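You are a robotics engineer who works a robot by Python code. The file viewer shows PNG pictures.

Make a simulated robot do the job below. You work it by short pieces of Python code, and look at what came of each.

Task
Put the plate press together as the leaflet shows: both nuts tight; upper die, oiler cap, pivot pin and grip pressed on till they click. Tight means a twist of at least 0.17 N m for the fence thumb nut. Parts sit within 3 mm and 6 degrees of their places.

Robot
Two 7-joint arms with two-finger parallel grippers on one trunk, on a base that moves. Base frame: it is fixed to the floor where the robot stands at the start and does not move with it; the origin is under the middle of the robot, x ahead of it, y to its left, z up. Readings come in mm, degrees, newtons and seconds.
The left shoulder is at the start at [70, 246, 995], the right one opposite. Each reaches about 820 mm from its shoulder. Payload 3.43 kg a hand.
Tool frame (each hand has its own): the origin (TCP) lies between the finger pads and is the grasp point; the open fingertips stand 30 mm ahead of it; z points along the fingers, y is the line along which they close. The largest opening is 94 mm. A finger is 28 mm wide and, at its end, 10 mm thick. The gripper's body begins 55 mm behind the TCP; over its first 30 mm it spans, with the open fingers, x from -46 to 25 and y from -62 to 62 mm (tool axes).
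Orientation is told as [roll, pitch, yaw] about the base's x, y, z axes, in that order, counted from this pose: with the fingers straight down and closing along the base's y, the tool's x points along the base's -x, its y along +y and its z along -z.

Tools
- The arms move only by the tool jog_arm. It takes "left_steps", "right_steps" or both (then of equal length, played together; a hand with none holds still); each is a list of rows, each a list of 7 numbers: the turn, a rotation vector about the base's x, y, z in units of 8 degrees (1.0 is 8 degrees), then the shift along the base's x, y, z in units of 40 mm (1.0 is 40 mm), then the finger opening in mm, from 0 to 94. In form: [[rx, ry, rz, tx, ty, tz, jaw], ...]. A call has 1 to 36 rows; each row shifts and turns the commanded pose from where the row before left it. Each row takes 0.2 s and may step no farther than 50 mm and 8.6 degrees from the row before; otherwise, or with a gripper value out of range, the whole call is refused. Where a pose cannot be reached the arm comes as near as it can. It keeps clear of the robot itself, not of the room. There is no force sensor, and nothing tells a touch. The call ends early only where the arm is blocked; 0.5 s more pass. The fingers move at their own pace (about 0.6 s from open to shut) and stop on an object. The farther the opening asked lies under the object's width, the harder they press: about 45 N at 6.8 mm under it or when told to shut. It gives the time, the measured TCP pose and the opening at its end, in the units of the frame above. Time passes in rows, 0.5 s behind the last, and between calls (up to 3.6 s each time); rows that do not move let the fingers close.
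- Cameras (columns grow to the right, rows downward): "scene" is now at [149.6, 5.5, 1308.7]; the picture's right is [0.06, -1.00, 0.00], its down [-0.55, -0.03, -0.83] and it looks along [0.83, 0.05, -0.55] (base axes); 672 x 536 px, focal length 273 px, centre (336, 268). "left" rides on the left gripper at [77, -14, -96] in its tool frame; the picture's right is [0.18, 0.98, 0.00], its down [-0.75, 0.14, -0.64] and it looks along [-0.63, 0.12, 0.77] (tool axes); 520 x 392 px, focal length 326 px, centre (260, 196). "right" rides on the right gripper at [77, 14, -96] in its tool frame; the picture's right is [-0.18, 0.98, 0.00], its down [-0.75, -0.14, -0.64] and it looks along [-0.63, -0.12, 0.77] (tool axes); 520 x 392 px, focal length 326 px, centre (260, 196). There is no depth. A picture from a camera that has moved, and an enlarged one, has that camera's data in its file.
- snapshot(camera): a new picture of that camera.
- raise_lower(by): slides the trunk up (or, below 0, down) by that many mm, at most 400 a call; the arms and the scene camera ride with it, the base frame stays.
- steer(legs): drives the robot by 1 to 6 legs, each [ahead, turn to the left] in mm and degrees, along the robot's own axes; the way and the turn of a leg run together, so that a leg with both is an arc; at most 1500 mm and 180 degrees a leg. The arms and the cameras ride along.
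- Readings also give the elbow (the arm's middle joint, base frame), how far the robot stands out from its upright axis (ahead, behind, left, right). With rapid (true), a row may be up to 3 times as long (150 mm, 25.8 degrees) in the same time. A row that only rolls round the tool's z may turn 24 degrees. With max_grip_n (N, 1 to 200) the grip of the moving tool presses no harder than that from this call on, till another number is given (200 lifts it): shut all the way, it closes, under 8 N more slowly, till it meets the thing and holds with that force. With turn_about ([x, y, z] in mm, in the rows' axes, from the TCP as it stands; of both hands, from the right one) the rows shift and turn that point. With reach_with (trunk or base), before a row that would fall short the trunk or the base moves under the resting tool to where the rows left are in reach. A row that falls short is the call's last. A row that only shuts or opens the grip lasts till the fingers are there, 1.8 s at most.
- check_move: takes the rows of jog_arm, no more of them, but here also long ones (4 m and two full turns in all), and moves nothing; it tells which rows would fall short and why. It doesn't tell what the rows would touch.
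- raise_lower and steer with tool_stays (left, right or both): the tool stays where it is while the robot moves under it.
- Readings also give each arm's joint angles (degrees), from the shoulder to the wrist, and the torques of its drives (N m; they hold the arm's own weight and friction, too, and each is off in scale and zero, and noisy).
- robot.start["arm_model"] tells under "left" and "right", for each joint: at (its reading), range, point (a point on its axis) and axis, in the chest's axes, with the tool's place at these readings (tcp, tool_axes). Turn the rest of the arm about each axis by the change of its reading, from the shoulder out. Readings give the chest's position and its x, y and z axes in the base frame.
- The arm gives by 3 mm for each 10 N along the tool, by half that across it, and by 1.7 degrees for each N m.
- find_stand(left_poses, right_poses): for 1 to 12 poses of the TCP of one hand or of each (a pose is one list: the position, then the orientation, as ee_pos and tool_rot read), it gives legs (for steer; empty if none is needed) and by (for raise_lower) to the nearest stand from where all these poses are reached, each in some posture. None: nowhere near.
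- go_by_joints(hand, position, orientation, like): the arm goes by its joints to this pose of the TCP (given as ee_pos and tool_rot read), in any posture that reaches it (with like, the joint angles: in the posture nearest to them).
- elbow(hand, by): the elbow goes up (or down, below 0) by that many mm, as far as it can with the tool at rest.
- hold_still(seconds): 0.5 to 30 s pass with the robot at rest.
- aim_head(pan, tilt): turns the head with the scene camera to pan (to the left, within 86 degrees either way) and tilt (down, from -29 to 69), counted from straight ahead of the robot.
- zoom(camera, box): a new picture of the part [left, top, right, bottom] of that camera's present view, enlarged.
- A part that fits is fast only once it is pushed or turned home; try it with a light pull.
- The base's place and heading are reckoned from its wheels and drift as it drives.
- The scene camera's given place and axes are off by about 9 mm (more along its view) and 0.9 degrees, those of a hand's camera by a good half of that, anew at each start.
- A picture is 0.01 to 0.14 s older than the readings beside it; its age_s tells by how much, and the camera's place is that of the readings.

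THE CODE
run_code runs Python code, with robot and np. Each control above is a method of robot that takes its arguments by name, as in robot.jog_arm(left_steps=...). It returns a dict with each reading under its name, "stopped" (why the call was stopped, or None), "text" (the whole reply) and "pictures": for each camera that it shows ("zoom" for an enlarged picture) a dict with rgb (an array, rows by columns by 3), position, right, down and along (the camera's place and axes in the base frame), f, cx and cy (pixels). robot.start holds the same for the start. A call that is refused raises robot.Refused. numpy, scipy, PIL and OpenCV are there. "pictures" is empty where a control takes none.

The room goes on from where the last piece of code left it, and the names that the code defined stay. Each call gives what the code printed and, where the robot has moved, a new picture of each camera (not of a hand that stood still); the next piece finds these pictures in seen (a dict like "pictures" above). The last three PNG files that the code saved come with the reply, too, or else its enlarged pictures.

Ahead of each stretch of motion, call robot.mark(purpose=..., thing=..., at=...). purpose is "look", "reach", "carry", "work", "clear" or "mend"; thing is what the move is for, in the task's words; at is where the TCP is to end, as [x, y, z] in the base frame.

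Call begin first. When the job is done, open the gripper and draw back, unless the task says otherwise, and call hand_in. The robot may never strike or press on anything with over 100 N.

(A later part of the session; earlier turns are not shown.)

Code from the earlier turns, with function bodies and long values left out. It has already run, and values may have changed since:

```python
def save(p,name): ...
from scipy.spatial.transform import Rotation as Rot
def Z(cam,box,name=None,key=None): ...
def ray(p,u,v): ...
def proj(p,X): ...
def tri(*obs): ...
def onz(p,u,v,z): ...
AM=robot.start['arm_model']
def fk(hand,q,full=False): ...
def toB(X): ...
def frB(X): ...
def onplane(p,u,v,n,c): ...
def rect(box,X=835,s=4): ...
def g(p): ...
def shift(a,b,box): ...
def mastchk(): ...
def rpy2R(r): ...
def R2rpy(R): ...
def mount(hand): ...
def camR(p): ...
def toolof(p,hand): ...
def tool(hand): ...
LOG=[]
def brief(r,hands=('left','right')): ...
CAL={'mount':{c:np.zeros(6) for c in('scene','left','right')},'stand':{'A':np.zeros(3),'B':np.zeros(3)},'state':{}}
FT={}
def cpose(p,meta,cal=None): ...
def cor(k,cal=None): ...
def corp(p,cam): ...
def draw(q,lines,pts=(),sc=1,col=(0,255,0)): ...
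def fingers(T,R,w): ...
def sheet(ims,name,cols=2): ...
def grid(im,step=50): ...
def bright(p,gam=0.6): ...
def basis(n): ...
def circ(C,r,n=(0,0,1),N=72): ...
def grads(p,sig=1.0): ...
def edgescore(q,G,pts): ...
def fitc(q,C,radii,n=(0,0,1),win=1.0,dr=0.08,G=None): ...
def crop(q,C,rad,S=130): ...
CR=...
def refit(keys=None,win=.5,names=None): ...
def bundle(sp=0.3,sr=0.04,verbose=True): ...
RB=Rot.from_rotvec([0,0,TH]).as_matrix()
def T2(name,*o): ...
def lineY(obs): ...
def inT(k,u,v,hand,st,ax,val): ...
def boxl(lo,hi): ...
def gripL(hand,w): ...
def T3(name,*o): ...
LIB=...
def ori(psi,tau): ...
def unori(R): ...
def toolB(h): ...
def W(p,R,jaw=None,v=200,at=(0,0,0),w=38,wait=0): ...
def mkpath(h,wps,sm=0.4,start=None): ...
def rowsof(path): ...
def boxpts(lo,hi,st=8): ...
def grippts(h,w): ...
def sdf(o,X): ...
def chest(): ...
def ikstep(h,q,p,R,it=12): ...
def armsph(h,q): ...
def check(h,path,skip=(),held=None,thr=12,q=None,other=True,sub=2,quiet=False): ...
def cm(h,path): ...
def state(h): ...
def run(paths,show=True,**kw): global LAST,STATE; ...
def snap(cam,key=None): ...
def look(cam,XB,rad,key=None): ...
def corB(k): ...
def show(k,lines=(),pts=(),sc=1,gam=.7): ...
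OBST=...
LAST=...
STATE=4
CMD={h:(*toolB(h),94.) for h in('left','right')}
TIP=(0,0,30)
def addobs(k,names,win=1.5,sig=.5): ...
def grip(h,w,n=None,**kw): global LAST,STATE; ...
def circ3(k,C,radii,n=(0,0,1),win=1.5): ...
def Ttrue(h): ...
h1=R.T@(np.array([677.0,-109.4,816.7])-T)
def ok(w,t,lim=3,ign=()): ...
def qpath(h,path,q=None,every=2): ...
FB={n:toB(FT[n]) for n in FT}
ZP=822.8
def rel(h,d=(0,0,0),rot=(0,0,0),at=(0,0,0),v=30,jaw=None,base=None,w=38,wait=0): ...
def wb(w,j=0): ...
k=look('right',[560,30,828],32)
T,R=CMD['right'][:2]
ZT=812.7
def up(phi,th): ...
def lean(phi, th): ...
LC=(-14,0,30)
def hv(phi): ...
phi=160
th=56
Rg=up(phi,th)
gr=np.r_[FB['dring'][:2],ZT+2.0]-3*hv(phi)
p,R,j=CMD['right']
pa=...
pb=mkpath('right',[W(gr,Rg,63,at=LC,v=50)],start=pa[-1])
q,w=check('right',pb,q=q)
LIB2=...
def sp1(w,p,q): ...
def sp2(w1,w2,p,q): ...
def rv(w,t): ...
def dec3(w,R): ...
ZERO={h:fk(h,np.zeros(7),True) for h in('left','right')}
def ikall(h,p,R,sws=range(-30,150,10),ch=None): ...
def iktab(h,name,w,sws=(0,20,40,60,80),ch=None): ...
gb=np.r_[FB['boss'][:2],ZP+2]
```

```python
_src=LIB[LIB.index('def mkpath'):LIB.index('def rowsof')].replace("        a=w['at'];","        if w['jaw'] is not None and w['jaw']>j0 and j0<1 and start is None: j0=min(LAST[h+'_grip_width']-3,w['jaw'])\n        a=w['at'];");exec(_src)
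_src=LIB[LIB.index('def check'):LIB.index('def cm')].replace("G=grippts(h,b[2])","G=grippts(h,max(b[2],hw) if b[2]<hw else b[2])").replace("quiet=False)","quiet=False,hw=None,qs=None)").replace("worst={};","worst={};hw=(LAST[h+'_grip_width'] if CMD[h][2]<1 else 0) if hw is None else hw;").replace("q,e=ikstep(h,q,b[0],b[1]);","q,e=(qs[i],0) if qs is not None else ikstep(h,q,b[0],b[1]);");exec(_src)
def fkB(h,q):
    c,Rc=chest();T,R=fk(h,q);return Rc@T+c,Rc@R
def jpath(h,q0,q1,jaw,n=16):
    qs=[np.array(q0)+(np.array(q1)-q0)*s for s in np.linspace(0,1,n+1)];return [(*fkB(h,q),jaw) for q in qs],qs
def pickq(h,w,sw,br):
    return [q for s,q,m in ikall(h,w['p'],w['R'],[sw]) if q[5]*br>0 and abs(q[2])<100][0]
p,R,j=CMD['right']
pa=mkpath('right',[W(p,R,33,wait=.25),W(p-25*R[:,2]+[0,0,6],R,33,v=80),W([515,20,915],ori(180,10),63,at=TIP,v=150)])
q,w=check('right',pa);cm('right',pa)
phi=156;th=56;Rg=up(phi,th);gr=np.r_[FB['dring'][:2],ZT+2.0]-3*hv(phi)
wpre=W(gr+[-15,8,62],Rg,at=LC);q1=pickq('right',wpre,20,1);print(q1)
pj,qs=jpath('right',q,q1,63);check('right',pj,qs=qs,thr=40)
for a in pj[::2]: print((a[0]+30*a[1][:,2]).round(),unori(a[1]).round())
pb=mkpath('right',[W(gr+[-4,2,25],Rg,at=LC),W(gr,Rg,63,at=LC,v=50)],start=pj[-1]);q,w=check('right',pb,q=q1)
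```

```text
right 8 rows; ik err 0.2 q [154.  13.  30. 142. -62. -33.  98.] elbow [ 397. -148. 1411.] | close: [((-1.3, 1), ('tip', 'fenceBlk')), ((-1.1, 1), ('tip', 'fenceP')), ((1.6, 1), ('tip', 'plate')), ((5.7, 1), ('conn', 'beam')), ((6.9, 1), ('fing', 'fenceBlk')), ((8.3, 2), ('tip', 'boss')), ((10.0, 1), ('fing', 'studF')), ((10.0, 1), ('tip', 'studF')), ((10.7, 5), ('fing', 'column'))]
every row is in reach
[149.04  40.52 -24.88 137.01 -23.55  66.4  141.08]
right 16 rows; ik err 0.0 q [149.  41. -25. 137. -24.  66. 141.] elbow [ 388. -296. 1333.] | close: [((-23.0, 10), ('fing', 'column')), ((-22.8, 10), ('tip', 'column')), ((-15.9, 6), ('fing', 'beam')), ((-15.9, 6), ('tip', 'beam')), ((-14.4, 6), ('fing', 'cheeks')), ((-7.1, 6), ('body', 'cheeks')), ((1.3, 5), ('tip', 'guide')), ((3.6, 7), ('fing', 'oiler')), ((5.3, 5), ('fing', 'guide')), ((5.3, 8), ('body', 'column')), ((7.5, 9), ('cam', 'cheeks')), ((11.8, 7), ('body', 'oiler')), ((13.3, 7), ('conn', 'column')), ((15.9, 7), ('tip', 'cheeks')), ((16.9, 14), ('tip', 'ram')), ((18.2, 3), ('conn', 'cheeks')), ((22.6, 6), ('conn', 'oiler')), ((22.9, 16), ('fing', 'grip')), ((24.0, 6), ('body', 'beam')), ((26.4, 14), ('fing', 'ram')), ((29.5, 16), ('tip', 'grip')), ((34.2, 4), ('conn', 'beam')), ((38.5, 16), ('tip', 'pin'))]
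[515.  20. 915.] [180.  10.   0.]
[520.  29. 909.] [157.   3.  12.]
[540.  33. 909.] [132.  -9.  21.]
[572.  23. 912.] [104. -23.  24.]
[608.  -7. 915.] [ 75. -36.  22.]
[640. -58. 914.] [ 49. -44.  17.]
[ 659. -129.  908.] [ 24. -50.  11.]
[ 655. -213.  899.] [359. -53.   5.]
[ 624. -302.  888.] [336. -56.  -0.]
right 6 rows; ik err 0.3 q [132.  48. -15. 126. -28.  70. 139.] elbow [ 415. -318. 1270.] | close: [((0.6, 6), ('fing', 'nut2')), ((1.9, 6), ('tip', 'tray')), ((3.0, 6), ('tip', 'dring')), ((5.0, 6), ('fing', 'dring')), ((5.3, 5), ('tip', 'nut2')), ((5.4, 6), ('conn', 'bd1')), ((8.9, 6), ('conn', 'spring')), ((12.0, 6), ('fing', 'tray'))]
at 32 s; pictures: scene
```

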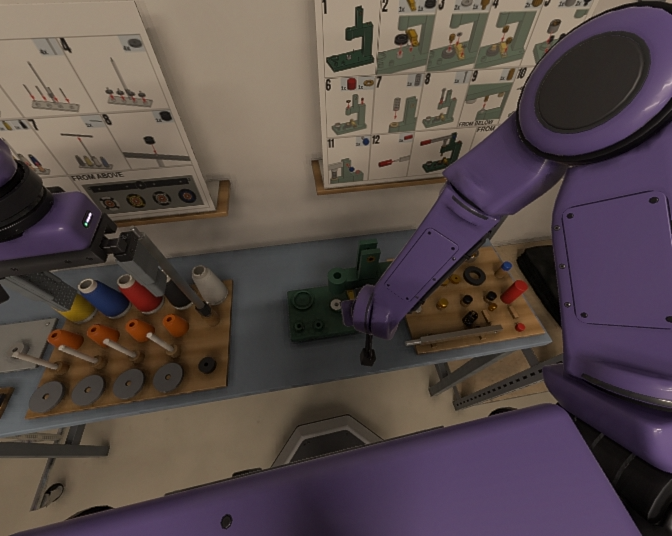

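```python
for via,o in [([530,-170,960],ori(180,0)),([540,-200,950],ori(175,0)),([530,-220,930],ori(170,0))]:
    pa=mkpath('right',[W(p,R,33,wait=.25),W(p-25*R[:,2]+[0,0,6],R,33,v=80),W([515,15,915],ori(180,8),55,at=TIP,v=150),W([508,-70,935],ori(180,0),63,at=TIP),W(via,o,63,at=TIP)])
    q,w=check('right',pa,skip=('fenceP','fenceBlk','plate'));cm('right',pa)
    wpre=W(gr+[-15,8,62],Rg,at=LC);q1=pickq('right',wpre,20,1)
    pj,qs=jpath('right',q,q1,63);check('right',pj,qs=qs,thr=45)
    print([(a[0]+30*a[1][:,2]).round().tolist() for a in pj[::4]])
```

```text
right 13 rows; ik err 0.2 q [ 169.   98.   16.  137.  -49. -122.   89.] elbow [ 282. -391. 1130.] | close: [((5.7, 1), ('conn', 'beam')), ((7.6, 2), ('tip', 'boss')), ((10.0, 1), ('fing', 'studF')), ((10.0, 1), ('tip', 'studF')), ((11.1, 5), ('fing', 'column'))]
every row is in reach
right 16 rows; ik err 0.0 q [149.  41. -25. 137. -24.  66. 141.] elbow [ 388. -296. 1333.] | close: [((-22.3, 9), ('tip', 'column')), ((-21.1, 9), ('fing', 'column')), ((-2.1, 8), ('tip', 'beam')), ((2.5, 8), ('fing', 'beam')), ((7.8, 6), ('elbow', 'shelf')), ((9.6, 8), ('fing', 'oiler')), ((14.4, 8), ('body', 'column')), ((20.2, 7), ('fing', 'cheeks')), ((22.9, 16), ('fing', 'grip')), ((25.1, 14), ('tip', 'nut1')), ((25.2, 7), ('tip', 'cheeks')), ((25.5, 14), ('tip', 'nut2')), ((26.1, 8), ('body', 'oiler')), ((29.5, 16), ('tip', 'grip')), ((30.0, 13), ('tip', 'w2')), ((33.3, 16), ('tip', 'ram')), ((33.8, 12), ('tip', 'bwash')), ((35.8, 9), ('tip', 'oiler')), ((36.0, 15), ('tip', 'dring')), ((37.3, 14), ('fing', 'nut1')), ((37.7, 14), ('fing', 'nut2')), ((38.5, 16), ('tip', 'pin')), ((39.3, 13), ('tip', 'tray')), ((40.9, 8), ('cam', 'cheeks')), ((42.7, 13), ('fing', 'w2')), ((44.1, 12), ('tip', 'plate')), ((44.7, 8), ('conn', 'column'))]
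[[530.0, -170.0, 960.0], [493.0, -49.0, 934.0], [539.0, -8.0, 914.0], [614.0, -102.0, 871.0], [624.0, -302.0, 888.0]]
right 14 rows; ik err 0.2 q [ 166.  105.   20.  133.  -50. -130.   92.] elbow [ 271. -386. 1095.] | close: [((5.7, 1), ('conn', 'beam')), ((8.3, 2), ('tip', 'boss')), ((10.0, 1), ('fing', 'studF')), ((10.0, 1), ('tip', 'studF')), ((10.9, 5), ('fing', 'column'))]
every row is in reach
right 16 rows; ik err 0.0 q [149.  41. -25. 137. -24.  66. 141.] elbow [ 388. -296. 1333.] | close: [((-22.9, 9), ('fing', 'column')), ((-22.3, 9), ('tip', 'column')), ((-3.3, 8), ('tip', 'beam')), ((-0.7, 8), ('fing', 'beam')), ((6.2, 7), ('elbow', 'shelf')), ((7.3, 8), ('fing', 'oiler')), ((13.2, 9), ('body', 'column')), ((20.9, 7), ('fing', 'cheeks')), ((21.6, 14), ('tip', 'nut1')), ((22.2, 14), ('tip', 'nut2')), ((22.9, 16), ('fing', 'grip')), ((23.9, 8), ('body', 'oiler')), ((24.4, 7), ('tip', 'cheeks')), ((26.3, 13), ('tip', 'w2')), ((29.5, 16), ('tip', 'grip')), ((30.1, 12), ('tip', 'bwash')), ((33.3, 16), ('tip', 'ram')), ((33.7, 14), ('fing', 'nut1')), ((34.1, 15), ('tip', 'dring')), ((34.4, 14), ('fing', 'nut2')), ((35.3, 8), ('tip', 'oiler')), ((35.6, 13), ('tip', 'tray')), ((38.5, 13), ('fing', 'w2')), ((38.5, 16), ('tip', 'pin')), ((42.4, 12), ('tip', 'plate')), ((42.5, 8), ('cam', 'cheeks')), ((43.1, 7), ('conn', 'column')), ((43.7, 12), ('fing', 'bwash')), ((44.2, 15), ('conn', 'spring'))]
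[[540.0, -200.0, 950.0], [504.0, -62.0, 930.0], [542.0, -9.0, 913.0], [615.0, -97.0, 869.0], [624.0, -302.0, 888.0]]
right 14 rows; ik err 0.3 q [ 156.  112.   28.  133.  -54. -134.   94.] elbow [ 246. -378. 1067.] | close: [((5.7, 1), ('conn', 'beam')), ((7.6, 2), ('tip', 'boss')), ((10.0, 1), ('fing', 'studF')), ((10.0, 1), ('tip', 'studF')), ((10.8, 11), ('elbow', 'shelf')), ((11.1, 5), ('fing', 'column'))]
every row is in reach
right 16 rows; ik err 0.0 q [149.  41. -25. 137. -24.  66. 141.] elbow [ 388. -296. 1333.] | close: [((-22.9, 10), ('tip', 'column')), ((-22.0, 10), ('fing', 'column')), ((-1.0, 8), ('fing', 'beam')), ((-0.8, 9), ('tip', 'beam')), ((3.7, 9), ('body', 'column')), ((3.8, 8), ('elbow', 'shelf')), ((13.3, 8), ('fing', 'oiler')), ((16.1, 14), ('tip', 'nut1')), ((17.3, 9), ('body', 'oiler')), ((20.2, 14), ('tip', 'nut2')), ((20.4, 13), ('tip', 'w2')), ((22.6, 7), ('fing', 'cheeks')), ((22.7, 13), ('tip', 'bwash')), ((22.9, 16), ('fing', 'grip')), ((28.0, 14), ('fing', 'nut1')), ((29.5, 13), ('tip', 'tray')), ((29.5, 16), ('tip', 'grip')), ((30.0, 8), ('tip', 'cheeks')), ((30.6, 15), ('tip', 'dring')), ((30.9, 14), ('fing', 'nut2')), ((32.3, 13), ('fing', 'w2')), ((34.6, 16), ('tip', 'ram')), ((36.0, 12), ('fing', 'bwash')), ((36.6, 13), ('tip', 'plate')), ((38.5, 8), ('cam', 'cheeks')), ((38.5, 16), ('tip', 'pin')), ((41.0, 15), ('conn', 'spring')), ((41.1, 8), ('body', 'beam')), ((41.1, 15), ('fing', 'bd1')), ((41.4, 8), ('conn', 'column')), ((41.4, 14), ('fing', 'ldie')), ((41.5, 13), ('fing', 'tray')), ((41.8, 15), ('tip', 'bd1')), ((42.3, 13), ('tip', 'bench')), ((42.7, 14), ('tip', 'ldie')), ((43.0, 15), ('fing', 'dring')), ((44.8, 7), ('body', 'cheeks'))]
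[[530.0, -220.0, 930.0], [500.0, -62.0, 920.0], [533.0, 2.0, 911.0], [609.0, -83.0, 865.0], [624.0, -302.0, 888.0]]
at 32 s; pictures: scene
```

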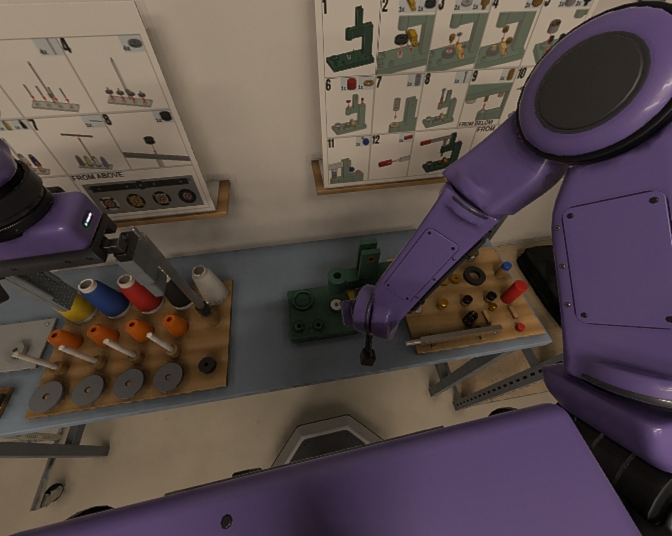

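```python
sv=list(LAST['chest position']);LAST['chest position']=[sv[0],sv[1],sv[2]+90]
q0=np.array(LAST['right_joint angles'])
p,R,j=CMD['right']
for dz in range(10,91,10):
    LAST['chest position']=[sv[0],sv[1],sv[2]+dz];q0,e=ikstep('right',q0,p,R)
print(q0)
pa=mkpath('right',[W(p,R,33,wait=.25),W(p-25*R[:,2]+[0,0,6],R,33,v=80),W([495,10,915],ori(180,15),63,at=TIP,v=150)])
q,w=check('right',pa,skip=('fenceP','fenceBlk','plate'),q=q0)
for tip,ph,th_,sw in [([500,-60,930],150,45,30),([510,-100,930],155,45,30),([520,-140,920],155,50,20),([540,-180,920],156,50,20)]:
    w_=W(tip,up(ph,th_),at=TIP)
    try: q1=pickq('right',w_,sw,1)
    except IndexError: print('no');continue
    pj,qs=jpath('right',q,q1,63);check('right',pj,qs=qs,thr=45)
    print([(a[0]+30*a[1][:,2]).round().tolist() for a in pj[::4]])
    pb=mkpath('right',[W(gr+[-25,12,62],Rg,at=LC),W(gr+[-4,2,25],Rg,at=LC),W(gr,Rg,63,at=LC,v=50)],start=pj[-1]);check('right',pb,q=q1)
LAST['chest position']=sv
```

```text
[ 111.25    2.13   23.7   123.89 -131.01  -53.6   165.4 ]
right 9 rows; ik err 0.2 q [ 134.    6.   26.  144. -116.  -38.  151.] elbow [ 475. -112. 1438.] | close: [((5.7, 1), ('conn', 'beam')), ((8.3, 3), ('tip', 'boss')), ((10.0, 1), ('fing', 'studF')), ((10.0, 1), ('tip', 'studF')), ((11.1, 5), ('fing', 'column'))]
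right 16 rows; ik err 0.0 q [122.  -7.  29. 147.  29.  89. 161.] elbow [ 502.  -45. 1386.] | close: [((41.7, 16), ('tip', 'column'))]
[[495.0, 10.0, 915.0], [366.0, 57.0, 907.0], [374.0, 136.0, 922.0], [470.0, 102.0, 910.0], [500.0, -60.0, 930.0]]
right 13 rows; ik err 13.1 q [100.  17. -15. 112. -23.  79. 171.] elbow [ 528. -183. 1276.] | close: [((0.6, 13), ('fing', 'nut2')), ((1.9, 13), ('tip', 'tray')), ((3.0, 13), ('tip', 'dring')), ((5.0, 13), ('fing', 'dring')), ((5.2, 12), ('tip', 'nut2')), ((5.4, 13), ('conn', 'bd1')), ((8.9, 13), ('conn', 'spring')), ((12.0, 13), ('fing', 'tray'))]
no
right 16 rows; ik err 0.0 q [116.   7.   8. 149.  -5. 101. 154.] elbow [ 521. -125. 1354.] | close: [((26.5, 15), ('tip', 'column')), ((37.4, 16), ('fing', 'column')), ((41.0, 15), ('tip', 'beam'))]
[[495.0, 10.0, 915.0], [366.0, 43.0, 901.0], [383.0, 106.0, 917.0], [489.0, 49.0, 904.0], [520.0, -140.0, 920.0]]
right 11 rows; ik err 18.3 q [102.  24. -11. 112. -25.  79. 164.] elbow [ 515. -217. 1282.] | close: [((0.6, 11), ('fing', 'nut2')), ((1.9, 11), ('tip', 'tray')), ((3.0, 11), ('tip', 'dring')), ((5.0, 11), ('fing', 'dring')), ((5.3, 10), ('tip', 'nut2')), ((5.4, 11), ('conn', 'bd1')), ((8.9, 11), ('conn', 'spring')), ((12.0, 11), ('fing', 'tray'))]
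right 16 rows; ik err 0.0 q [120.  25.  -1. 147. -18.  97. 143.] elbow [ 496. -215. 1361.] | close: [((4.8, 15), ('tip', 'column')), ((17.4, 15), ('fing', 'column')), ((22.5, 12), ('tip', 'beam')), ((31.1, 12), ('fing', 'beam')), ((41.5, 14), ('tip', 'cheeks')), ((42.4, 14), ('fing', 'cheeks')), ((44.5, 14), ('tip', 'oiler')), ((44.6, 15), ('fing', 'oiler'))]
[[495.0, 10.0, 915.0], [387.0, 37.0, 904.0], [418.0, 91.0, 926.0], [526.0, 21.0, 921.0], [540.0, -180.0, 920.0]]
right 10 rows; ik err 10.1 q [104.  36.  -5. 112. -29.  78. 153.] elbow [ 488. -267. 1283.] | close: [((0.6, 10), ('fing', 'nut2')), ((1.9, 10), ('tip', 'tray')), ((3.0, 10), ('tip', 'dring')), ((5.0, 10), ('fing', 'dring')), ((5.3, 9), ('tip', 'nut2')), ((5.4, 10), ('conn', 'bd1')), ((8.9, 10), ('conn', 'spring')), ((12.0, 10), ('fing', 'tray'))]
at 32 s; pictures: none, as the robot has not moved
```

```python
p,R,j=CMD['right']
pa=mkpath('right',[W(p,R,33,wait=.25),W(p-25*R[:,2]+[0,0,6],R,33,v=80),W([508,15,930],ori(180,3),63,at=TIP,v=150)])
q,w=check('right',pa,skip=('fenceP','fenceBlk','plate'));cm('right',pa)
svc=[list(a) for a in LAST['chest axes']];svC=dict(CMD)
Rt=rv(np.array([0,0,1.]),np.radians(-17));LAST['chest axes']=(np.array(svc)@Rt.T).tolist();c0=chest()[0]
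CMD['left']=(c0+Rt@(CMD['left'][0]-c0),Rt@CMD['left'][1],94);print(CMD['left'][0])
for sw in(0,20,40):
    wpre=W(gr+[-15,8,70],Rg,at=LC);q1=pickq('right',wpre,sw,1)
    pj,qs=jpath('right',q,q1,63);check('right',pj,qs=qs,thr=45)
    print([(a[0]+30*a[1][:,2]).round().tolist() for a in pj[::4]])
pb=mkpath('right',[W(gr+[-4,2,25],Rg,at=LC),W(gr,Rg,63,at=LC,v=50)],start=pj[-1]);check('right',pb,q=q1)
for n,w in [('ring place',W(gb,up(125,56),at=LC)),('w1 pick',W([559,-120,816],up(180,45),at=LC)),('studF 180',W([548,30,830],up(180,50),at=LC)),('die press',W([594,76,890],up(190,88),at=TIP))]: iktab('right',n,w)
for n,w in [('nut pick',W([624,-213,816],up(150,60),at=LC)),('B52',W([640,30,830],up(52,60),at=LC)),('B118',W([640,30,830],up(118,60),at=LC)),('F65',W([548,30,830],up(65,60),at=LC)),('F140',W([548,30,830],up(140,60),at=LC)),('F215',W([548,30,830],up(215,60),at=LC))]: iktab('left',n,w)
LAST['chest axes']=svc;CMD.update(svC)
```

```text
right 9 rows; ik err 0.2 q [153.  21.  31. 139. -47. -44.  86.] elbow [ 400. -189. 1399.] | close: [((5.7, 1), ('conn', 'beam')), ((8.3, 2), ('tip', 'boss')), ((10.0, 1), ('fing', 'studF')), ((10.0, 1), ('tip', 'studF')), ((10.7, 5), ('fing', 'column'))]
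every row is in reach
[ 555.67  259.55 1166.37]
right 16 rows; ik err 0.0 q [135.   5.  -5. 126. -12.  56. 165.] elbow [ 386. -200. 1346.] | close: [((7.3, 7), ('tip', 'column')), ((10.4, 7), ('fing', 'column')), ((22.8, 7), ('tip', 'lever')), ((26.8, 16), ('fing', 'grip')), ((31.3, 16), ('tip', 'grip')), ((31.5, 7), ('body', 'column')), ((31.9, 11), ('tip', 'w1')), ((32.9, 13), ('tip', 'ldie')), ((33.9, 8), ('fing', 'lever')), ((35.7, 16), ('tip', 'ram')), ((37.5, 14), ('tip', 'nut1')), ((38.5, 13), ('fing', 'ldie')), ((40.2, 14), ('tip', 'w2')), ((41.3, 11), ('tip', 'tray')), ((42.5, 16), ('tip', 'pin')), ((42.6, 13), ('tip', 'nut2')), ((44.3, 9), ('tip', 'plate')), ((44.9, 12), ('tip', 'bwash'))]
[[457.0, -79.0, 930.0], [485.0, -57.0, 898.0], [544.0, -86.0, 876.0], [601.0, -175.0, 871.0], [624.0, -302.0, 896.0]]
right 16 rows; ik err 0.0 q [135.  24.   2. 126.  -9.  58. 142.] elbow [ 347. -281. 1332.] | close: [((-15.6, 7), ('tip', 'column')), ((-9.1, 7), ('fing', 'column')), ((18.7, 6), ('tip', 'beam')), ((20.3, 7), ('fing', 'oiler')), ((24.5, 6), ('fing', 'beam')), ((25.7, 7), ('tip', 'oiler')), ((26.8, 16), ('fing', 'grip')), ((31.3, 16), ('tip', 'grip')), ((32.1, 16), ('tip', 'ram')), ((40.7, 11), ('body', 'column')), ((41.0, 6), ('fing', 'cheeks')), ((42.5, 16), ('tip', 'pin')), ((44.9, 6), ('tip', 'cheeks'))]
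[[457.0, -79.0, 930.0], [495.0, -41.0, 914.0], [566.0, -64.0, 908.0], [624.0, -159.0, 900.0], [624.0, -302.0, 896.0]]
right 16 rows; ik err 0.0 q [133.  42.  10. 126.  -7.  60. 120.] elbow [ 300. -347. 1291.] | close: [((-19.1, 10), ('tip', 'column')), ((-8.7, 10), ('fing', 'column')), ((-2.2, 7), ('tip', 'oiler')), ((-1.5, 7), ('fing', 'oiler')), ((-0.7, 6), ('tip', 'beam')), ((10.0, 6), ('tip', 'cheeks')), ((11.2, 6), ('fing', 'beam')), ((16.4, 6), ('fing', 'cheeks')), ((23.0, 14), ('tip', 'ram')), ((26.8, 16), ('fing', 'grip')), ((31.3, 16), ('tip', 'grip')), ((40.2, 14), ('fing', 'ram')), ((41.5, 11), ('body', 'column')), ((42.5, 16), ('tip', 'pin')), ((43.9, 16), ('elbow', 'shelf'))]
[[457.0, -79.0, 930.0], [504.0, -24.0, 930.0], [586.0, -44.0, 942.0], [645.0, -150.0, 933.0], [624.0, -302.0, 896.0]]
right 6 rows; ik err 0.2 q [116.  40.  16. 115. -15.  62. 125.] elbow [ 338. -346. 1237.] | close: [((0.6, 6), ('fing', 'nut2')), ((1.9, 6), ('tip', 'tray')), ((3.0, 6), ('tip', 'dring')), ((5.0, 6), ('fing', 'dring')), ((5.3, 5), ('tip', 'nut2')), ((5.4, 6), ('conn', 'bd1')), ((8.9, 6), ('conn', 'spring')), ((12.0, 6), ('fing', 'tray'))]
ring place 
   80:79 -15 63 83 -71 -146 23
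   80:79 -15 63 83 -8 146 85
w1 pick 
   0:128 -11 8 133 -164 -60 16* | 20:124 7 13 133 -161 -60 -5 | 40:118 26 20 133 -157 -62 -26 | 60:108 43 32 133 -154 -64 -47 | 80:87 58 53 133 -152 -67 -66
   0:128 -11 8 133 -16 60 163 | 20:124 7 13 133 -13 60 141 | 40:118 26 20 133 -11 62 119 | 60:108 43 32 133 -9 64 97 | 80:87 58 53 133 -9 67 76
studF 180 
   20:127 -21 35 130 -128 -72 5 | 40:115 -5 38 130 -128 -83 -7 | 60:102 8 44 130 -131 -92 -19 | 80:87 21 54 130 -135 -98 -33
   20:127 -21 35 130 11 72 144 | 40:115 -5 38 130 3 82 125 | 60:102 8 44 130 -5 92 105 | 80:87 21 54 130 -16 98 86
die press 
   40:100 -15 29 119 -135 -130 20 | 60:90 0 36 119 -153 -125 0 | 80:78 13 46 119 -173 -115 -19*
   40:100 -15 29 119 -50 130 105 | 60:90 0 36 119 -62 125 92 | 80:78 13 46 119 -70 115 83
nut pick 
   80:75 -19 62 65 -140 -76 -52
   80:75 -19 62 65 -3 76 84
B52 
   0:106 -7 2 74 85 -86 57 | 20:104 5 17 74 62 -75 61 | 40:98 17 33 74 38 -68 70 | 60:89 26 52 74 13 -66 82 | 80:76 32 74 74 -8 -70 96
   0:106 -7 2 74 -144 86 -172* | 20:104 5 17 74 -159 75 -160 | 40:98 17 33 74 -179 68 -147* | 60:89 26 52 74 157 66 -133 | 80:76 32 74 74 133 70 -122
B118 
   0:121 -15 9 118 169 -68 19* | 20:117 1 17 118 164 -58 0* | 40:110 18 27 118 162 -49 -22 | 60:99 33 40 118 166 -40 -47* | 80:81 45 60 118 177 -34 -78*
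   0:121 -15 9 118 -47 68 162 | 20:117 1 17 118 -46 58 148 | 40:110 18 27 118 -42 49 131 | 60:99 33 40 118 -34 40 111 | 80:81 45 60 118 -20 34 84
F65 
   0:118 -10 5 106 104 -70 32 | 20:115 6 16 106 83 -53 31 | 40:108 21 28 106 55 -38 39 | 60:97 35 44 106 16 -30 64 | 80:78 45 67 106 -23 -33 97
   0:118 -10 5 106 -114 70 173* | 20:115 6 16 106 -124 53 -176* | 40:108 21 28 106 -143 38 -160 | 60:97 35 44 106 -178 30 -130* | 80:78 45 67 106 138 33 -100
F140 
   40:110 -7 33 130 -142 -93 -1 | 60:98 8 39 130 -149 -95 -18 | 80:85 22 49 130 -157 -94 -35
   40:110 -7 33 130 -18 93 122 | 60:98 8 39 130 -26 95 104 | 80:85 22 49 130 -34 94 87
F215 none
at 32 s; pictures: scene
```

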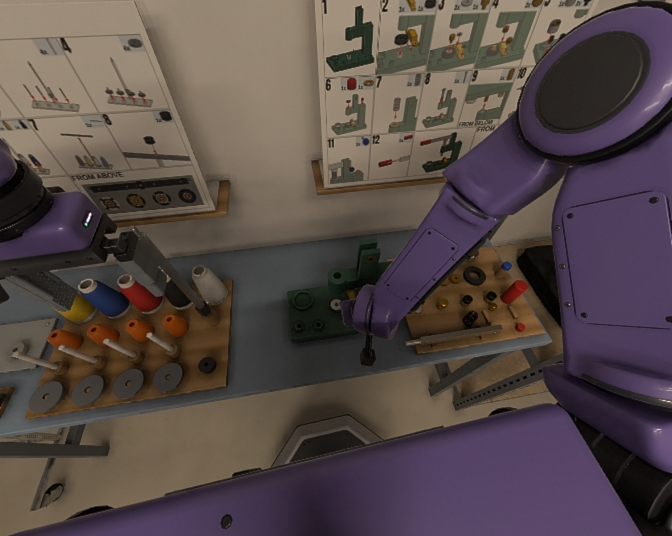

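```python
p,R,j=CMD['right']
pa=mkpath('right',[W(p,R,33,wait=.25),W(p-25*R[:,2]+[0,0,6],R,33,v=80),W([530,25,900],ori(180,12),63,at=TIP,v=150)])
q,w=check('right',pa,skip=('fenceP','fenceBlk','plate'));cm('right',pa)
sv=list(LAST['chest position']);svC=dict(CMD);d=-60*np.array(LAST['chest axes'][0]);LAST['chest position']=list(np.array(sv)+d)
CMD['left']=(CMD['left'][0]+toB(d),CMD['left'][1],94);st=(pa[-1][0]+toB(d),pa[-1][1],63)
for via,o in [([480,-60,930],ori(180,0)),([470,-120,930],ori(178,0)),([490,-150,950],ori(175,-5))]:
    pb=mkpath('right',[W(via,o,at=TIP)],start=st);qb,_=check('right',pb,q=q,thr=40)
    for sw in(0,15):
        wpre=W(gr+[-25,8,70],Rg,at=LC);q1=pickq('right',wpre,sw,1)
        pj,qs=jpath('right',qb,q1,63);check('right',pj,qs=qs,thr=35)
        print([(a[0]+30*a[1][:,2]).round().tolist() for a in pj[::4]])
for n,w in [('ring place',W(gb,up(125,56),at=LC)),('w1 pick',W([559,-120,816],up(180,45),at=LC)),('studF 180',W([548,30,830],up(180,50),at=LC)),('studF 135',W([548,30,830],up(135,55),at=LC)),('studF 220',W([548,30,830],up(220,55),at=LC)),('studB',W([640,30,830],ori(0,11),at=TIP)),('die press',W([594,76,890],up(190,88),at=TIP))]: iktab('right',n,w)
LAST['chest position']=sv;CMD.update(svC)
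```

```text
right 8 rows; ik err 0.1 q [152.   8.  29. 140. -70. -29. 103.] elbow [ 409. -123. 1407.] | close: [((5.7, 1), ('conn', 'beam')), ((8.0, 3), ('tip', 'boss')), ((10.0, 1), ('fing', 'studF')), ((10.0, 1), ('tip', 'studF')), ((10.0, 6), ('tip', 'column')), ((10.3, 5), ('fing', 'column'))]
every row is in reach
right 5 rows; ik err 0.1 q [155.  34.  19. 135. -46. -53.  71.] elbow [ 325. -256. 1374.] | close: []
right 16 rows; ik err 0.0 q [139.  19. -20. 130. -17.  59. 164.] elbow [ 392. -202. 1350.] | close: [((-7.6, 8), ('tip', 'column')), ((-2.0, 7), ('fing', 'column')), ((12.8, 8), ('body', 'column')), ((16.5, 7), ('tip', 'lever')), ((20.4, 16), ('fing', 'grip')), ((22.5, 11), ('tip', 'w1')), ((24.5, 16), ('tip', 'grip')), ((26.3, 8), ('fing', 'lever')), ((28.6, 13), ('tip', 'ldie')), ((30.1, 6), ('fing', 'beam')), ((30.6, 9), ('tip', 'plate')), ((31.7, 11), ('tip', 'tray')), ((32.0, 13), ('fing', 'ldie')), ((33.8, 14), ('tip', 'nut1'))]
[[480.0, -60.0, 930.0], [495.0, -37.0, 892.0], [547.0, -68.0, 867.0], [598.0, -164.0, 862.0], [614.0, -302.0, 896.0]]
right 16 rows; ik err 0.0 q [144.  32. -18. 130. -15.  59. 148.] elbow [ 359. -263. 1341.] | close: [((-22.7, 8), ('tip', 'column')), ((-15.5, 8), ('fing', 'column')), ((11.1, 7), ('tip', 'beam')), ((11.9, 7), ('fing', 'beam')), ((17.9, 7), ('fing', 'oiler')), ((19.7, 6), ('body', 'column')), ((20.4, 16), ('fing', 'grip')), ((24.5, 16), ('tip', 'grip')), ((31.5, 7), ('body', 'oiler')), ((33.5, 6), ('fing', 'cheeks'))]
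[[480.0, -60.0, 930.0], [503.0, -28.0, 904.0], [564.0, -53.0, 891.0], [616.0, -153.0, 884.0], [614.0, -302.0, 896.0]]
right 6 rows; ik err 0.1 q [165.  41.   4. 138. -49. -55.  65.] elbow [ 282. -291. 1369.] | close: []
right 16 rows; ik err 0.0 q [139.  19. -20. 130. -17.  59. 164.] elbow [ 392. -202. 1350.] | close: [((19.6, 7), ('tip', 'lever')), ((19.9, 12), ('tip', 'ldie')), ((20.4, 16), ('fing', 'grip')), ((20.6, 7), ('tip', 'column')), ((23.0, 6), ('fing', 'column')), ((24.5, 16), ('tip', 'grip')), ((28.6, 11), ('tip', 'w1')), ((29.5, 8), ('fing', 'lever')), ((30.3, 13), ('fing', 'ldie'))]
[[470.0, -120.0, 930.0], [491.0, -88.0, 896.0], [543.0, -109.0, 873.0], [593.0, -188.0, 867.0], [614.0, -302.0, 896.0]]
right 16 rows; ik err 0.0 q [144.  32. -18. 130. -15.  59. 148.] elbow [ 359. -263. 1341.] | close: [((0.6, 7), ('tip', 'column')), ((5.9, 7), ('fing', 'column')), ((20.4, 16), ('fing', 'grip')), ((24.5, 16), ('tip', 'grip'))]
[[470.0, -120.0, 930.0], [498.0, -76.0, 905.0], [558.0, -91.0, 892.0], [609.0, -174.0, 886.0], [614.0, -302.0, 896.0]]
right 7 rows; ik err 0.3 q [165.  45.   3. 129. -38. -67.  60.] elbow [ 277. -306. 1357.] | close: []
right 16 rows; ik err 0.0 q [139.  19. -20. 130. -17.  59. 164.] elbow [ 392. -202. 1350.] | close: [((18.9, 12), ('tip', 'ldie')), ((20.4, 16), ('fing', 'grip')), ((24.5, 16), ('tip', 'grip')), ((26.2, 5), ('tip', 'column')), ((27.9, 5), ('fing', 'column')), ((29.0, 12), ('fing', 'ldie')), ((32.3, 10), ('tip', 'w1')), ((33.9, 14), ('tip', 'nut1')), ((34.6, 7), ('tip', 'lever'))]
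[[490.0, -150.0, 950.0], [514.0, -113.0, 906.0], [560.0, -129.0, 876.0], [601.0, -200.0, 867.0], [614.0, -302.0, 896.0]]
right 16 rows; ik err 0.0 q [144.  32. -18. 130. -15.  59. 148.] elbow [ 359. -263. 1341.] | close: [((10.7, 5), ('tip', 'column')), ((13.2, 5), ('fing', 'column')), ((20.4, 16), ('fing', 'grip')), ((24.5, 16), ('tip', 'grip'))]
[[490.0, -150.0, 950.0], [521.0, -101.0, 915.0], [574.0, -111.0, 895.0], [617.0, -185.0, 884.0], [614.0, -302.0, 896.0]]
ring place 
   40:103 -14 40 88 -61 -108 11 | 60:93 -4 52 88 -66 -127 19 | 80:80 2 65 88 -68 -148 27
   40:103 -14 40 88 48 108 122 | 60:93 -4 52 88 22 127 108 | 80:80 2 65 88 -10 148 86
w1 pick 
   0:127 4 -3 136 -165 -63 16* | 20:127 23 1 136 -163 -62 -5 | 40:126 43 6 136 -160 -63 -26 | 60:119 62 16 136 -157 -64 -47 | 80:84 78 54 136 -155 -66 -67
   0:127 4 -3 136 -20 63 162 | 20:127 23 1 136 -17 62 140 | 40:126 43 6 136 -14 63 119 | 60:119 62 16 136 -12 64 97 | 80:84 78 54 136 -11 66 76
studF 180 
   20:124 -7 24 133 -128 -75 8 | 40:115 10 29 133 -129 -85 -4 | 60:104 26 38 133 -132 -94 -17 | 80:88 39 53 133 -137 -100 -31
   20:124 -7 24 133 9 75 145 | 40:115 10 29 133 1 85 126 | 60:104 26 38 133 -8 94 106 | 80:88 39 53 133 -19 100 86
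studF 135 
   20:121 -21 32 111 -69 -84 12 | 40:110 -7 39 111 -73 -104 18 | 60:98 4 49 111 -75 -125 24 | 80:83 14 61 111 -74 -148 31
   20:121 -21 32 111 61 84 143 | 40:110 -7 39 111 40 104 132 | 60:98 4 49 111 16 125 115 | 80:83 14 61 111 -15 148 89
studF 220 
   0:124 -3 2 133 170 -74 14* | 20:122 15 7 133 165 -63 -5* | 40:118 34 14 133 164 -53 -28* | 60:108 52 26 133 168 -43 -54* | 80:83 67 54 133 -179 -38 -84*
   0:124 -3 2 133 -51 74 153 | 20:122 15 7 133 -49 63 139 | 40:118 34 14 133 -43 53 123 | 60:108 52 26 133 -34 43 102 | 80:83 67 54 133 -19 38 75
studB 
   0:119 -11 6 77 20 -60 -150 | 20:116 1 21 77 -4 -63 -135 | 40:109 12 36 77 -24 -70 -121 | 60:99 22 54 77 -39 -82 -109 | 80:86 27 75 77 -51 -96 -100
   0:119 -11 6 77 167 60 -3* | 20:116 1 21 77 141 63 10 | 40:109 12 36 77 116 70 19 | 60:99 22 54 77 92 82 22 | 80:86 27 75 77 69 96 20
die press 
   20:107 -15 18 121 -118 -133 39 | 40:100 1 25 121 -132 -135 24 | 60:91 17 34 121 -152 -129 3 | 80:77 31 48 121 -173 -118 -17*
   20:107 -15 18 121 -36 132 121 | 40:100 1 25 121 -54 135 102 | 60:91 17 34 121 -66 129 90 | 80:77 31 48 121 -73 118 82
at 32 s; pictures: scene
```

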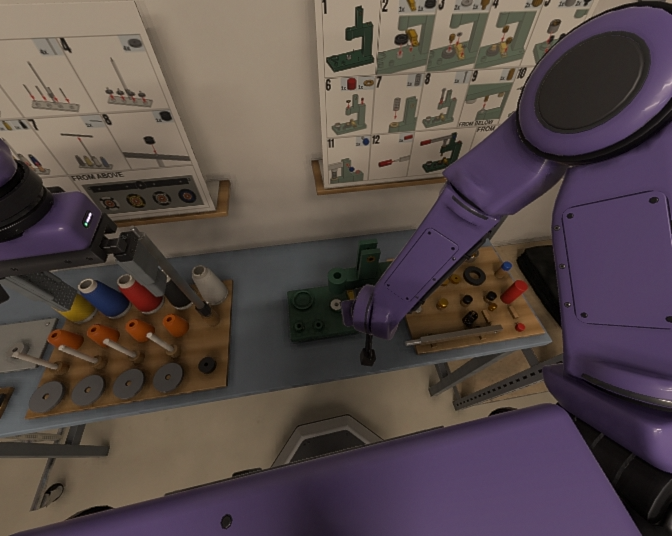

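```python
LIB3=r'''
def _sd():
    s=CAL['stand'].get(SD,np.zeros(3));return rv(np.array([0,0,1.]),np.radians(s[2])),np.array([s[0],s[1],0]),np.array([500,300,0.])
def r2B(p):
    Rs,s,c=_sd();return toB(Rs@(np.array(p,float)-c)+c+s)
def r2BR(R): return RB.T@_sd()[0]@R
def B2r(p):
    Rs,s,c=_sd();return Rs.T@(frB(p)-c-s)+c
def B2rv(v): return _sd()[0].T@frB(v)
def toolB(h):
    T,R=tool(h);return r2B(T),r2BR(R)
def chest(): return r2B(LAST['chest position']),r2BR(np.array(LAST['chest axes']).T)
def rowsof(path):
    return [[float(x) for x in list(B2rv(Rot.from_matrix(b[1]@a[1].T).as_rotvec())*180/np.pi/8)+list(B2rv(b[0]-a[0])/40)]+[float(np.clip(round(b[2],1),0,94))] for a,b in zip(path[:-1],path[1:])]
def corp(p,cam):
    t,R=cpose(p,(cam,-1,SD));q=dict(p);q.update(position=t,right=R[:,0],down=R[:,1],along=R[:,2]);return q
def state(h):
    p,R=toolB(h);c=CMD[h];e=r2B(LAST[h+'_ee_pos'])-c[0];LOG.append((STATE,h,SD,c[0].copy(),c[1].copy(),p,R,e))
    print(h,'cmd',c[0].round(1),unori(c[1]).round(1),'err cam',(p-c[0]).round(1),'ee',e.round(1),np.degrees(Rot.from_matrix(R@c[1].T).as_rotvec()).round(1),'grip',LAST[h+'_grip_width'],'q',[round(x) for x in LAST[h+'_joint angles']],'elbow',r2B(LAST[h+'_elbow']).round());return p,R
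def mark(purpose,thing,at): robot.mark(purpose=purpose,thing=thing,at=[round(float(x),1) for x in B2r(at)])
def gbj(h,w,q):
    global LAST,STATE
    Rr=_sd()[0].T@RB@w['R'];r=robot.go_by_joints(hand=h,position=[float(x) for x in B2r(w['p'])],orientation=[float(x) for x in R2rpy(Rr)],like=[float(x) for x in q]);LAST=r;STATE+=1;CMD[h]=(w['p'],w['R'],CMD[h][2]);print('t',r['time'],r['stopped']);state(h);return r
'''
exec(LIB3);SD='C'
exec(LIB[LIB.index('def snap'):LIB.index('def corB')].replace("'C'","SD"))
mark('clear','fence',pa[-1][0]);r=run({'right':pa})
c0,Rc0=chest();REL={h:(Rc0.T@(CMD[h][0]-c0),Rc0.T@CMD[h][1]) for h in CMD};b0=LAST['robot x, y, heading']
mark('reach','die ring',[470,25,930]);LAST=robot.steer(legs=[[-60,0]]);STATE+=1;print(b0,LAST['robot x, y, heading'],LAST['stopped'],LAST['chest position'])
SD='D';CAL['stand']['D']=np.zeros(3)
ks=look('scene',[600,90,860],130);kt=look('scene',[600,-240,825],130);kr=snap('right')
show(ks,[circ(FB[n],CR[n][0]) for n in('boss','guide','sock1','sock2','ring')]).save('a.png');show(kt,[circ(FB[n],CR[n][-1]) for n in('w1','w2','nut1','nut2','dring','bwash')]).save('b.png')
```

```text
t 34.3 chest z 1164.2
right cmd [523.8  25.  929.3] [180.  12.   0.] err cam [-0.2 -0.6  1.3] ee [ 1.2 -1.8 -0.2] [-0.2 -0.1 -0.3] grip 63.1 q [152, 8, 28, 140, -69, -29, 103] elbow [ 405. -127. 1408.]
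[92.0, 198.1, 27.1] [41.8, 171.7, 27.4] None [44.1, 172.3, 1164.0]
at 36 s; pictures: scene, right, left, a.png, b.png
```

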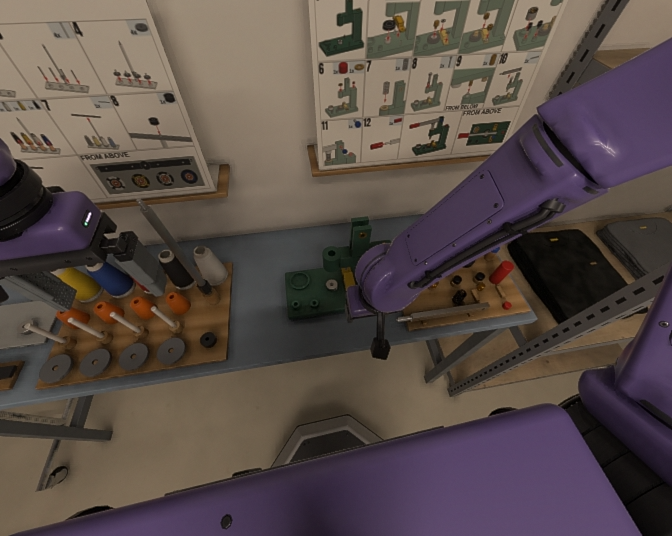

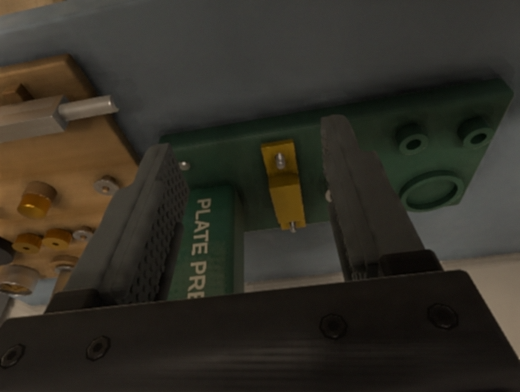

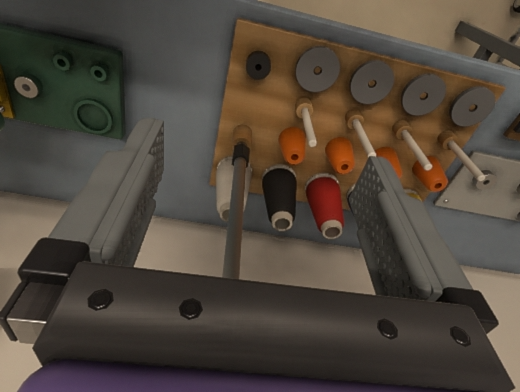

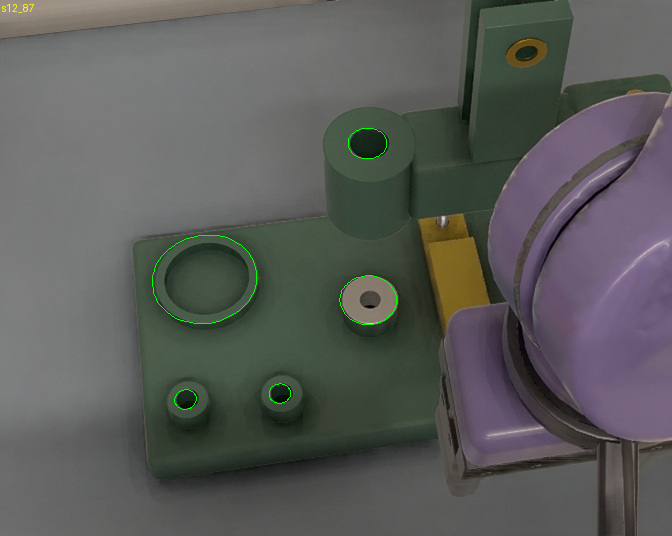

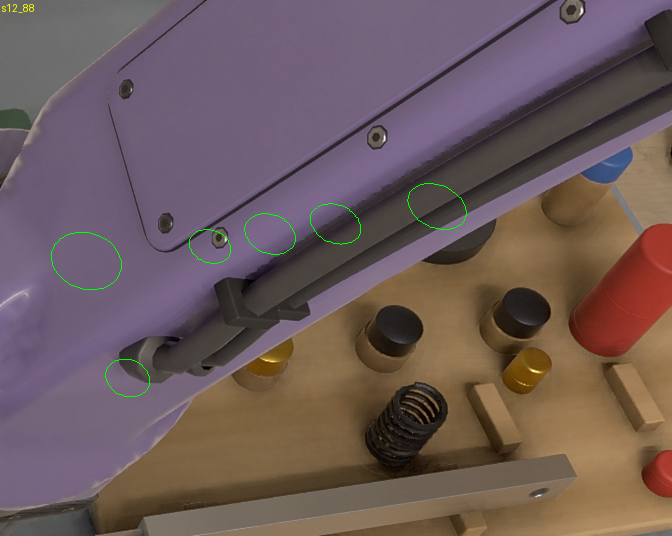

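```python
ims=addobs(ks,['boss','guide','sock1','sock2','ring','bush'],sig=.4)
k=look('right',[570,150,832],50);ims+=addobs(k,['sock1','sock2','ring'])
k=look('right',FB['w1'],20);ims+=addobs(k,['w1'])
k=look('right',(FB['nut1']+FB['nut2'])/2,30);ims+=addobs(k,['nut1','nut2'])
k=look('left',[580,125,832],62);ims+=addobs(k,['sock1','sock2','ring','boss'])
F2=bundle(sp=.8,sr=.1,verbose=False);FB={n:toB(FT[n]) for n in FT};print(CAL['mount'],CAL['stand'],{s:CAL['state'][s].round(1) for s in CAL['state'] if s[1]>=4})
for n in('boss','guide','sock1','sock2','ring','bush','dring','w1','w2','nut1','nut2','bwash'): print(n,FB[n],F2[n])
sheet([i.resize((120,120)) for i in ims],'a.png',8)
c1,Rc1=chest()
for h in CMD: CMD[h]=(c1+Rc1@REL[h][0],Rc1@REL[h][1],CMD[h][2]);state(h)
```

```text
s12_87 boss d [ 0.18 -0.8   0.  ] r [14.15  5.15] sc 10.0
s12_87 guide d [ 0.15 -0.81  0.  ] r [ 8.16 19.96] sc 6.3
s12_87 sock1 d [ 0.22 -0.81  0.  ] r [5.17 9.78] sc 6.9
s12_87 sock2 d [ 0.24 -0.78  0.  ] r [5.15 9.78] sc 7.0
s12_87 ring d [ 0.21 -0.84  0.  ] r [26.26 21.55] sc 5.8
s12_87 bush d [-0.   -0.77  0.04] r [7.95] sc 5.5
r12_90 sock1 d [-1.64 -2.42  0.  ] r [5.15 9.92] sc 5.3
r12_90 sock2 d [-1.59 -1.84  0.  ] r [5.18 9.91] sc 5.3
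r12_90 ring d [-2.19 -2.08  0.  ] r [26.13 21.3 ] sc 4.9
r12_91 w1 d [-1.06  0.36  0.  ] r [9.93] sc 3.6
r12_92 nut1 d [-1.62  1.05  0.  ] r [ 3.22 12.23] sc 6.3
r12_92 nut2 d [-1.61  1.23  0.  ] r [ 3.23 12.28] sc 5.9
l12_93 sock1 d [-0.34 -0.08  0.  ] r [5.23 9.82] sc 6.2
l12_93 sock2 d [-0.28 -0.1   0.  ] r [5.25 9.9 ] sc 6.0
l12_93 ring d [-0.35 -0.08  0.  ] r [26.38 21.54] sc 5.2
l12_93 boss d [-0.3  -0.09  0.  ] r [14.05  5.27] sc 8.5
{'scene': array([-3.51,  4.05, 10.71,  0.41,  0.33, -0.64]), 'left': array([-2.78, -5.13, -9.71,  0.14,  0.23, -0.24]), 'right': array([ 3.97, -4.53,  1.68, -0.2 ,  0.2 ,  0.03])} {'A': array([ 3.22, -9.29, -0.49]), 'B': array([-1.18,  6.03,  0.96]), 'D': array([-0.6 ,  0.13, -0.01])} {('left', 4): array([ 0.3, -0.9, -0.2,  0.1, -0. ,  0.1]), ('left', 12): array([-0.1, -0.2,  0.2,  0. ,  0. ,  0. ]), ('right', 4): array([-0.5,  0.5,  0.4,  0. , -0.1, -0. ]), ('right', 5): array([-0.2, -0.6, -0.9,  0. , -0. ,  0. ]), ('right', 7): array([ 0.2,  0.3,  0.1, -0. ,  0. , -0. ]), ('right', 8): array([-0.6, -0.3,  0.6,  0. , -0. , -0. ]), ('right', 12): array([ 0.1,  0.8, -0.8, -0. ,  0. ,  0. ]), ('scene', 4): array([-0.2,  0. , -0.1,  0. , -0. ,  0. ]), ('scene', 12): array([-0.1, -0.2, -0.2,  0. , -0. , -0. ])}
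boss [594.01  75.59 836.03] [0.53 0.45 0.77]
guide [594.01  75.6  965.01] [0.53 0.45 0.71]
sock1 [554.12 170.39 834.15] [0.53 0.47 0.76]
sock2 [550.1  125.49 834.16] [0.52 0.46 0.76]
ring [623.93 155.42 829.04] [0.58 0.47 0.79]
bush [ 576.24   17.8  1032.88] [0.56 0.44 0.77]
dring [ 629.31 -305.84  823.29] [0.67 0.72 0.83]
w1 [ 559.25 -120.99  821.28] [0.51 0.52 0.74]
w2 [ 624.95 -184.9   821.27] [0.56 0.58 0.74]
nut1 [ 624.28 -214.24  826.41] [0.58 0.61 0.76]
nut2 [ 625.02 -248.83  826.41] [0.6  0.65 0.77]
bwash [ 625.27 -121.06  822.82] [0.52 0.53 0.74]
left cmd [ 447.   365.1 1165.5] [182.3  -0.1  -0. ] err cam [-0.8 -0.1 -0.1] ee [-1.4 -0.7 -0.8] [ 0.   0.1 -0.1] grip 94.1 q [170, 54, 42, 127, -11, -108, 88] elbow [ 218.  614. 1342.]
right cmd [465.8  22.7 928.5] [179.9  11.9  -0. ] err cam [ 0.6 -1.5 -0.8] ee [ 1.6 -1.9  0.4] [-0.2 -0.1 -0.2] grip 63.1 q [152, 8, 28, 140, -69, -29, 103] elbow [ 347. -128. 1405.]
at 36 s; pictures: a.png
```

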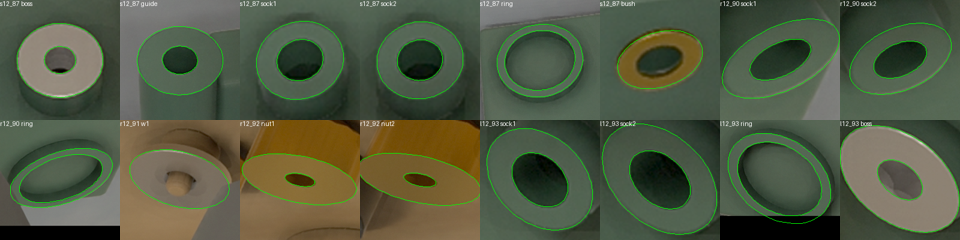

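```python
ZP=822.1;ZT=812.1
OBST['plate']=('b',[531,-62,800],[657,195,ZP]);OBST['tray']=('b',[455,-405,800],[722,-88,ZT])
OBST['fenceP']=('b',[536,17.7,ZP],[652,41.7,ZP+4]);OBST['fenceBlk']=('b',[568.3,17.7,ZP],[619.6,41.7,ZP+17])
def upd_obst():
    for n,r_ in dict(bd1=12,bd2=12,ldie=12,bwash=17,cap=10,cup=21,die=7.5,dring=28,grip=15,nut1=12.3,nut2=12.3,pin=11,w1=10.2,w2=10.2).items():
        if n in OBST: OBST[n]=('c',FB[n][0],FB[n][1],r_,ZT,FB[n][2])
upd_obst()
phi=156;th=56;Rg=up(phi,th);gr=np.r_[FB['dring'][:2],ZT+2.0]-3*hv(phi)
pb=mkpath('right',[W([490,-160,965],ori(175,-5),at=TIP)]);qb,w=check('right',pb,thr=40);t=cm('right',pb)
wpre=W(gr+[-22,10,72],Rg,at=LC);q1=pickq('right',wpre,6,1)
pj,qs=jpath('right',qb,q1,63);check('right',pj,qs=qs,thr=35)
if ok(w,t):
    mark('reach','die ring',W(gr,Rg,at=LC)['p']);r=run({'right':pb})
    pj,qs=jpath('right',LAST['right_joint angles'],q1,63);_,w=check('right',pj,qs=qs,thr=35)
    if ok(w,'every',lim=15): gbj('right',wpre,q1)
```

```text
right 7 rows; ik err 0.2 q [170.  54.   4. 129. -39. -78.  65.] elbow [ 261. -335. 1330.] | close: []
every row is in reach
right 16 rows; ik err 0.0 q [141.  24. -19. 130. -16.  59. 158.] elbow [ 382. -224. 1349.] | close: [((17.4, 6), ('tip', 'column')), ((21.3, 6), ('fing', 'column')), ((25.2, 16), ('fing', 'grip')), ((29.2, 16), ('tip', 'grip')), ((34.7, 12), ('tip', 'ldie'))]
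t 37.9 chest z 1164.0
right cmd [ 492.6 -160.2  994.9] [175.  -5.   0.] err cam [-2.6 -2.6  1.6] ee [-1.2 -4.7  0.8] [ 0.  -0.3  0.1] grip 63.1 q [170, 58, 5, 129, -41, -82, 68] elbow [ 255. -346. 1312.]
right 16 rows; ik err 0.0 q [141.  24. -19. 130. -16.  59. 158.] elbow [ 379. -225. 1350.] | close: [((16.0, 6), ('tip', 'column')), ((20.4, 6), ('fing', 'column')), ((24.4, 16), ('fing', 'grip')), ((28.3, 16), ('tip', 'grip')), ((33.4, 13), ('tip', 'ldie'))]
t 41.2 None
right cmd [ 594.5 -290.1  914.5] [336. -56.  -0.] err cam [-0.5  1.1  0.4] ee [ 0.4 -0.9 -0.4] [ 0.2 -0.1  0.2] grip 63.1 q [142, 28, -18, 130, -15, 58, 154] elbow [ 373. -241. 1344.]
at 41 s; pictures: scene, right
```

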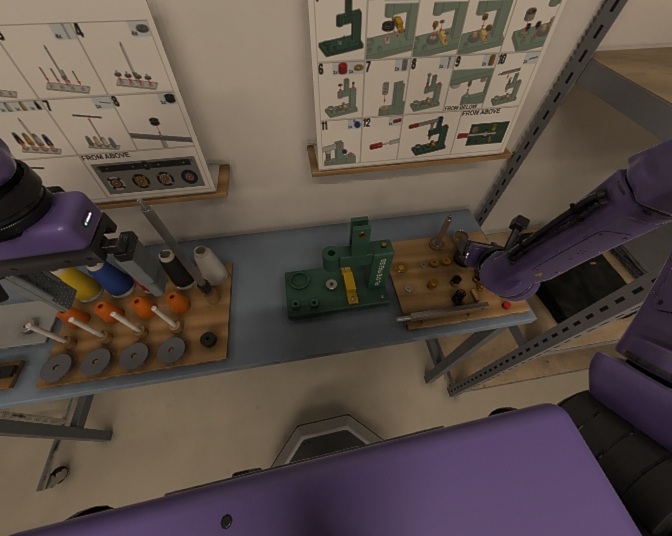

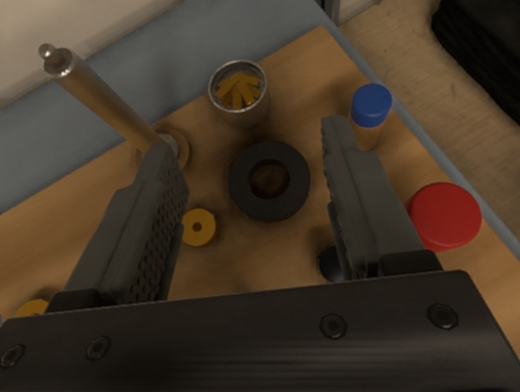

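```python
k=look('right',FB['dring'],36);ims=addobs(k,['dring'],sig=.8)
k=look('right',FB['nut2'],20);ims+=addobs(k,['nut2'],sig=.8)
kc=look('right',FB['cup'],28);kp=look('right',FB['pin']-[0,0,10],28);kg=look('right',FB['grip'],22);kr=look('right',FB['ramtip']-[0,0,55],62)
sheet(ims,'a.png',4)
sheet([show(kc,[circ(FB['cup'],20)]),show(kp,[circ(FB['pin'],10)]),show(kg,[circ(FB['grip'],15)]),show(kr,[circ(FB['ramtip']-[0,0,8],7.7)],[FB['ramtip']])],'b.png')
```

```text
r14_94 dring d [0.9  0.49 0.  ] r [28.01 14.52] sc 4.2
r14_95 nut2 d [0.8  0.69 0.  ] r [ 3.36 12.4 ] sc 6.2
at 41 s; pictures: a.png, b.png
```

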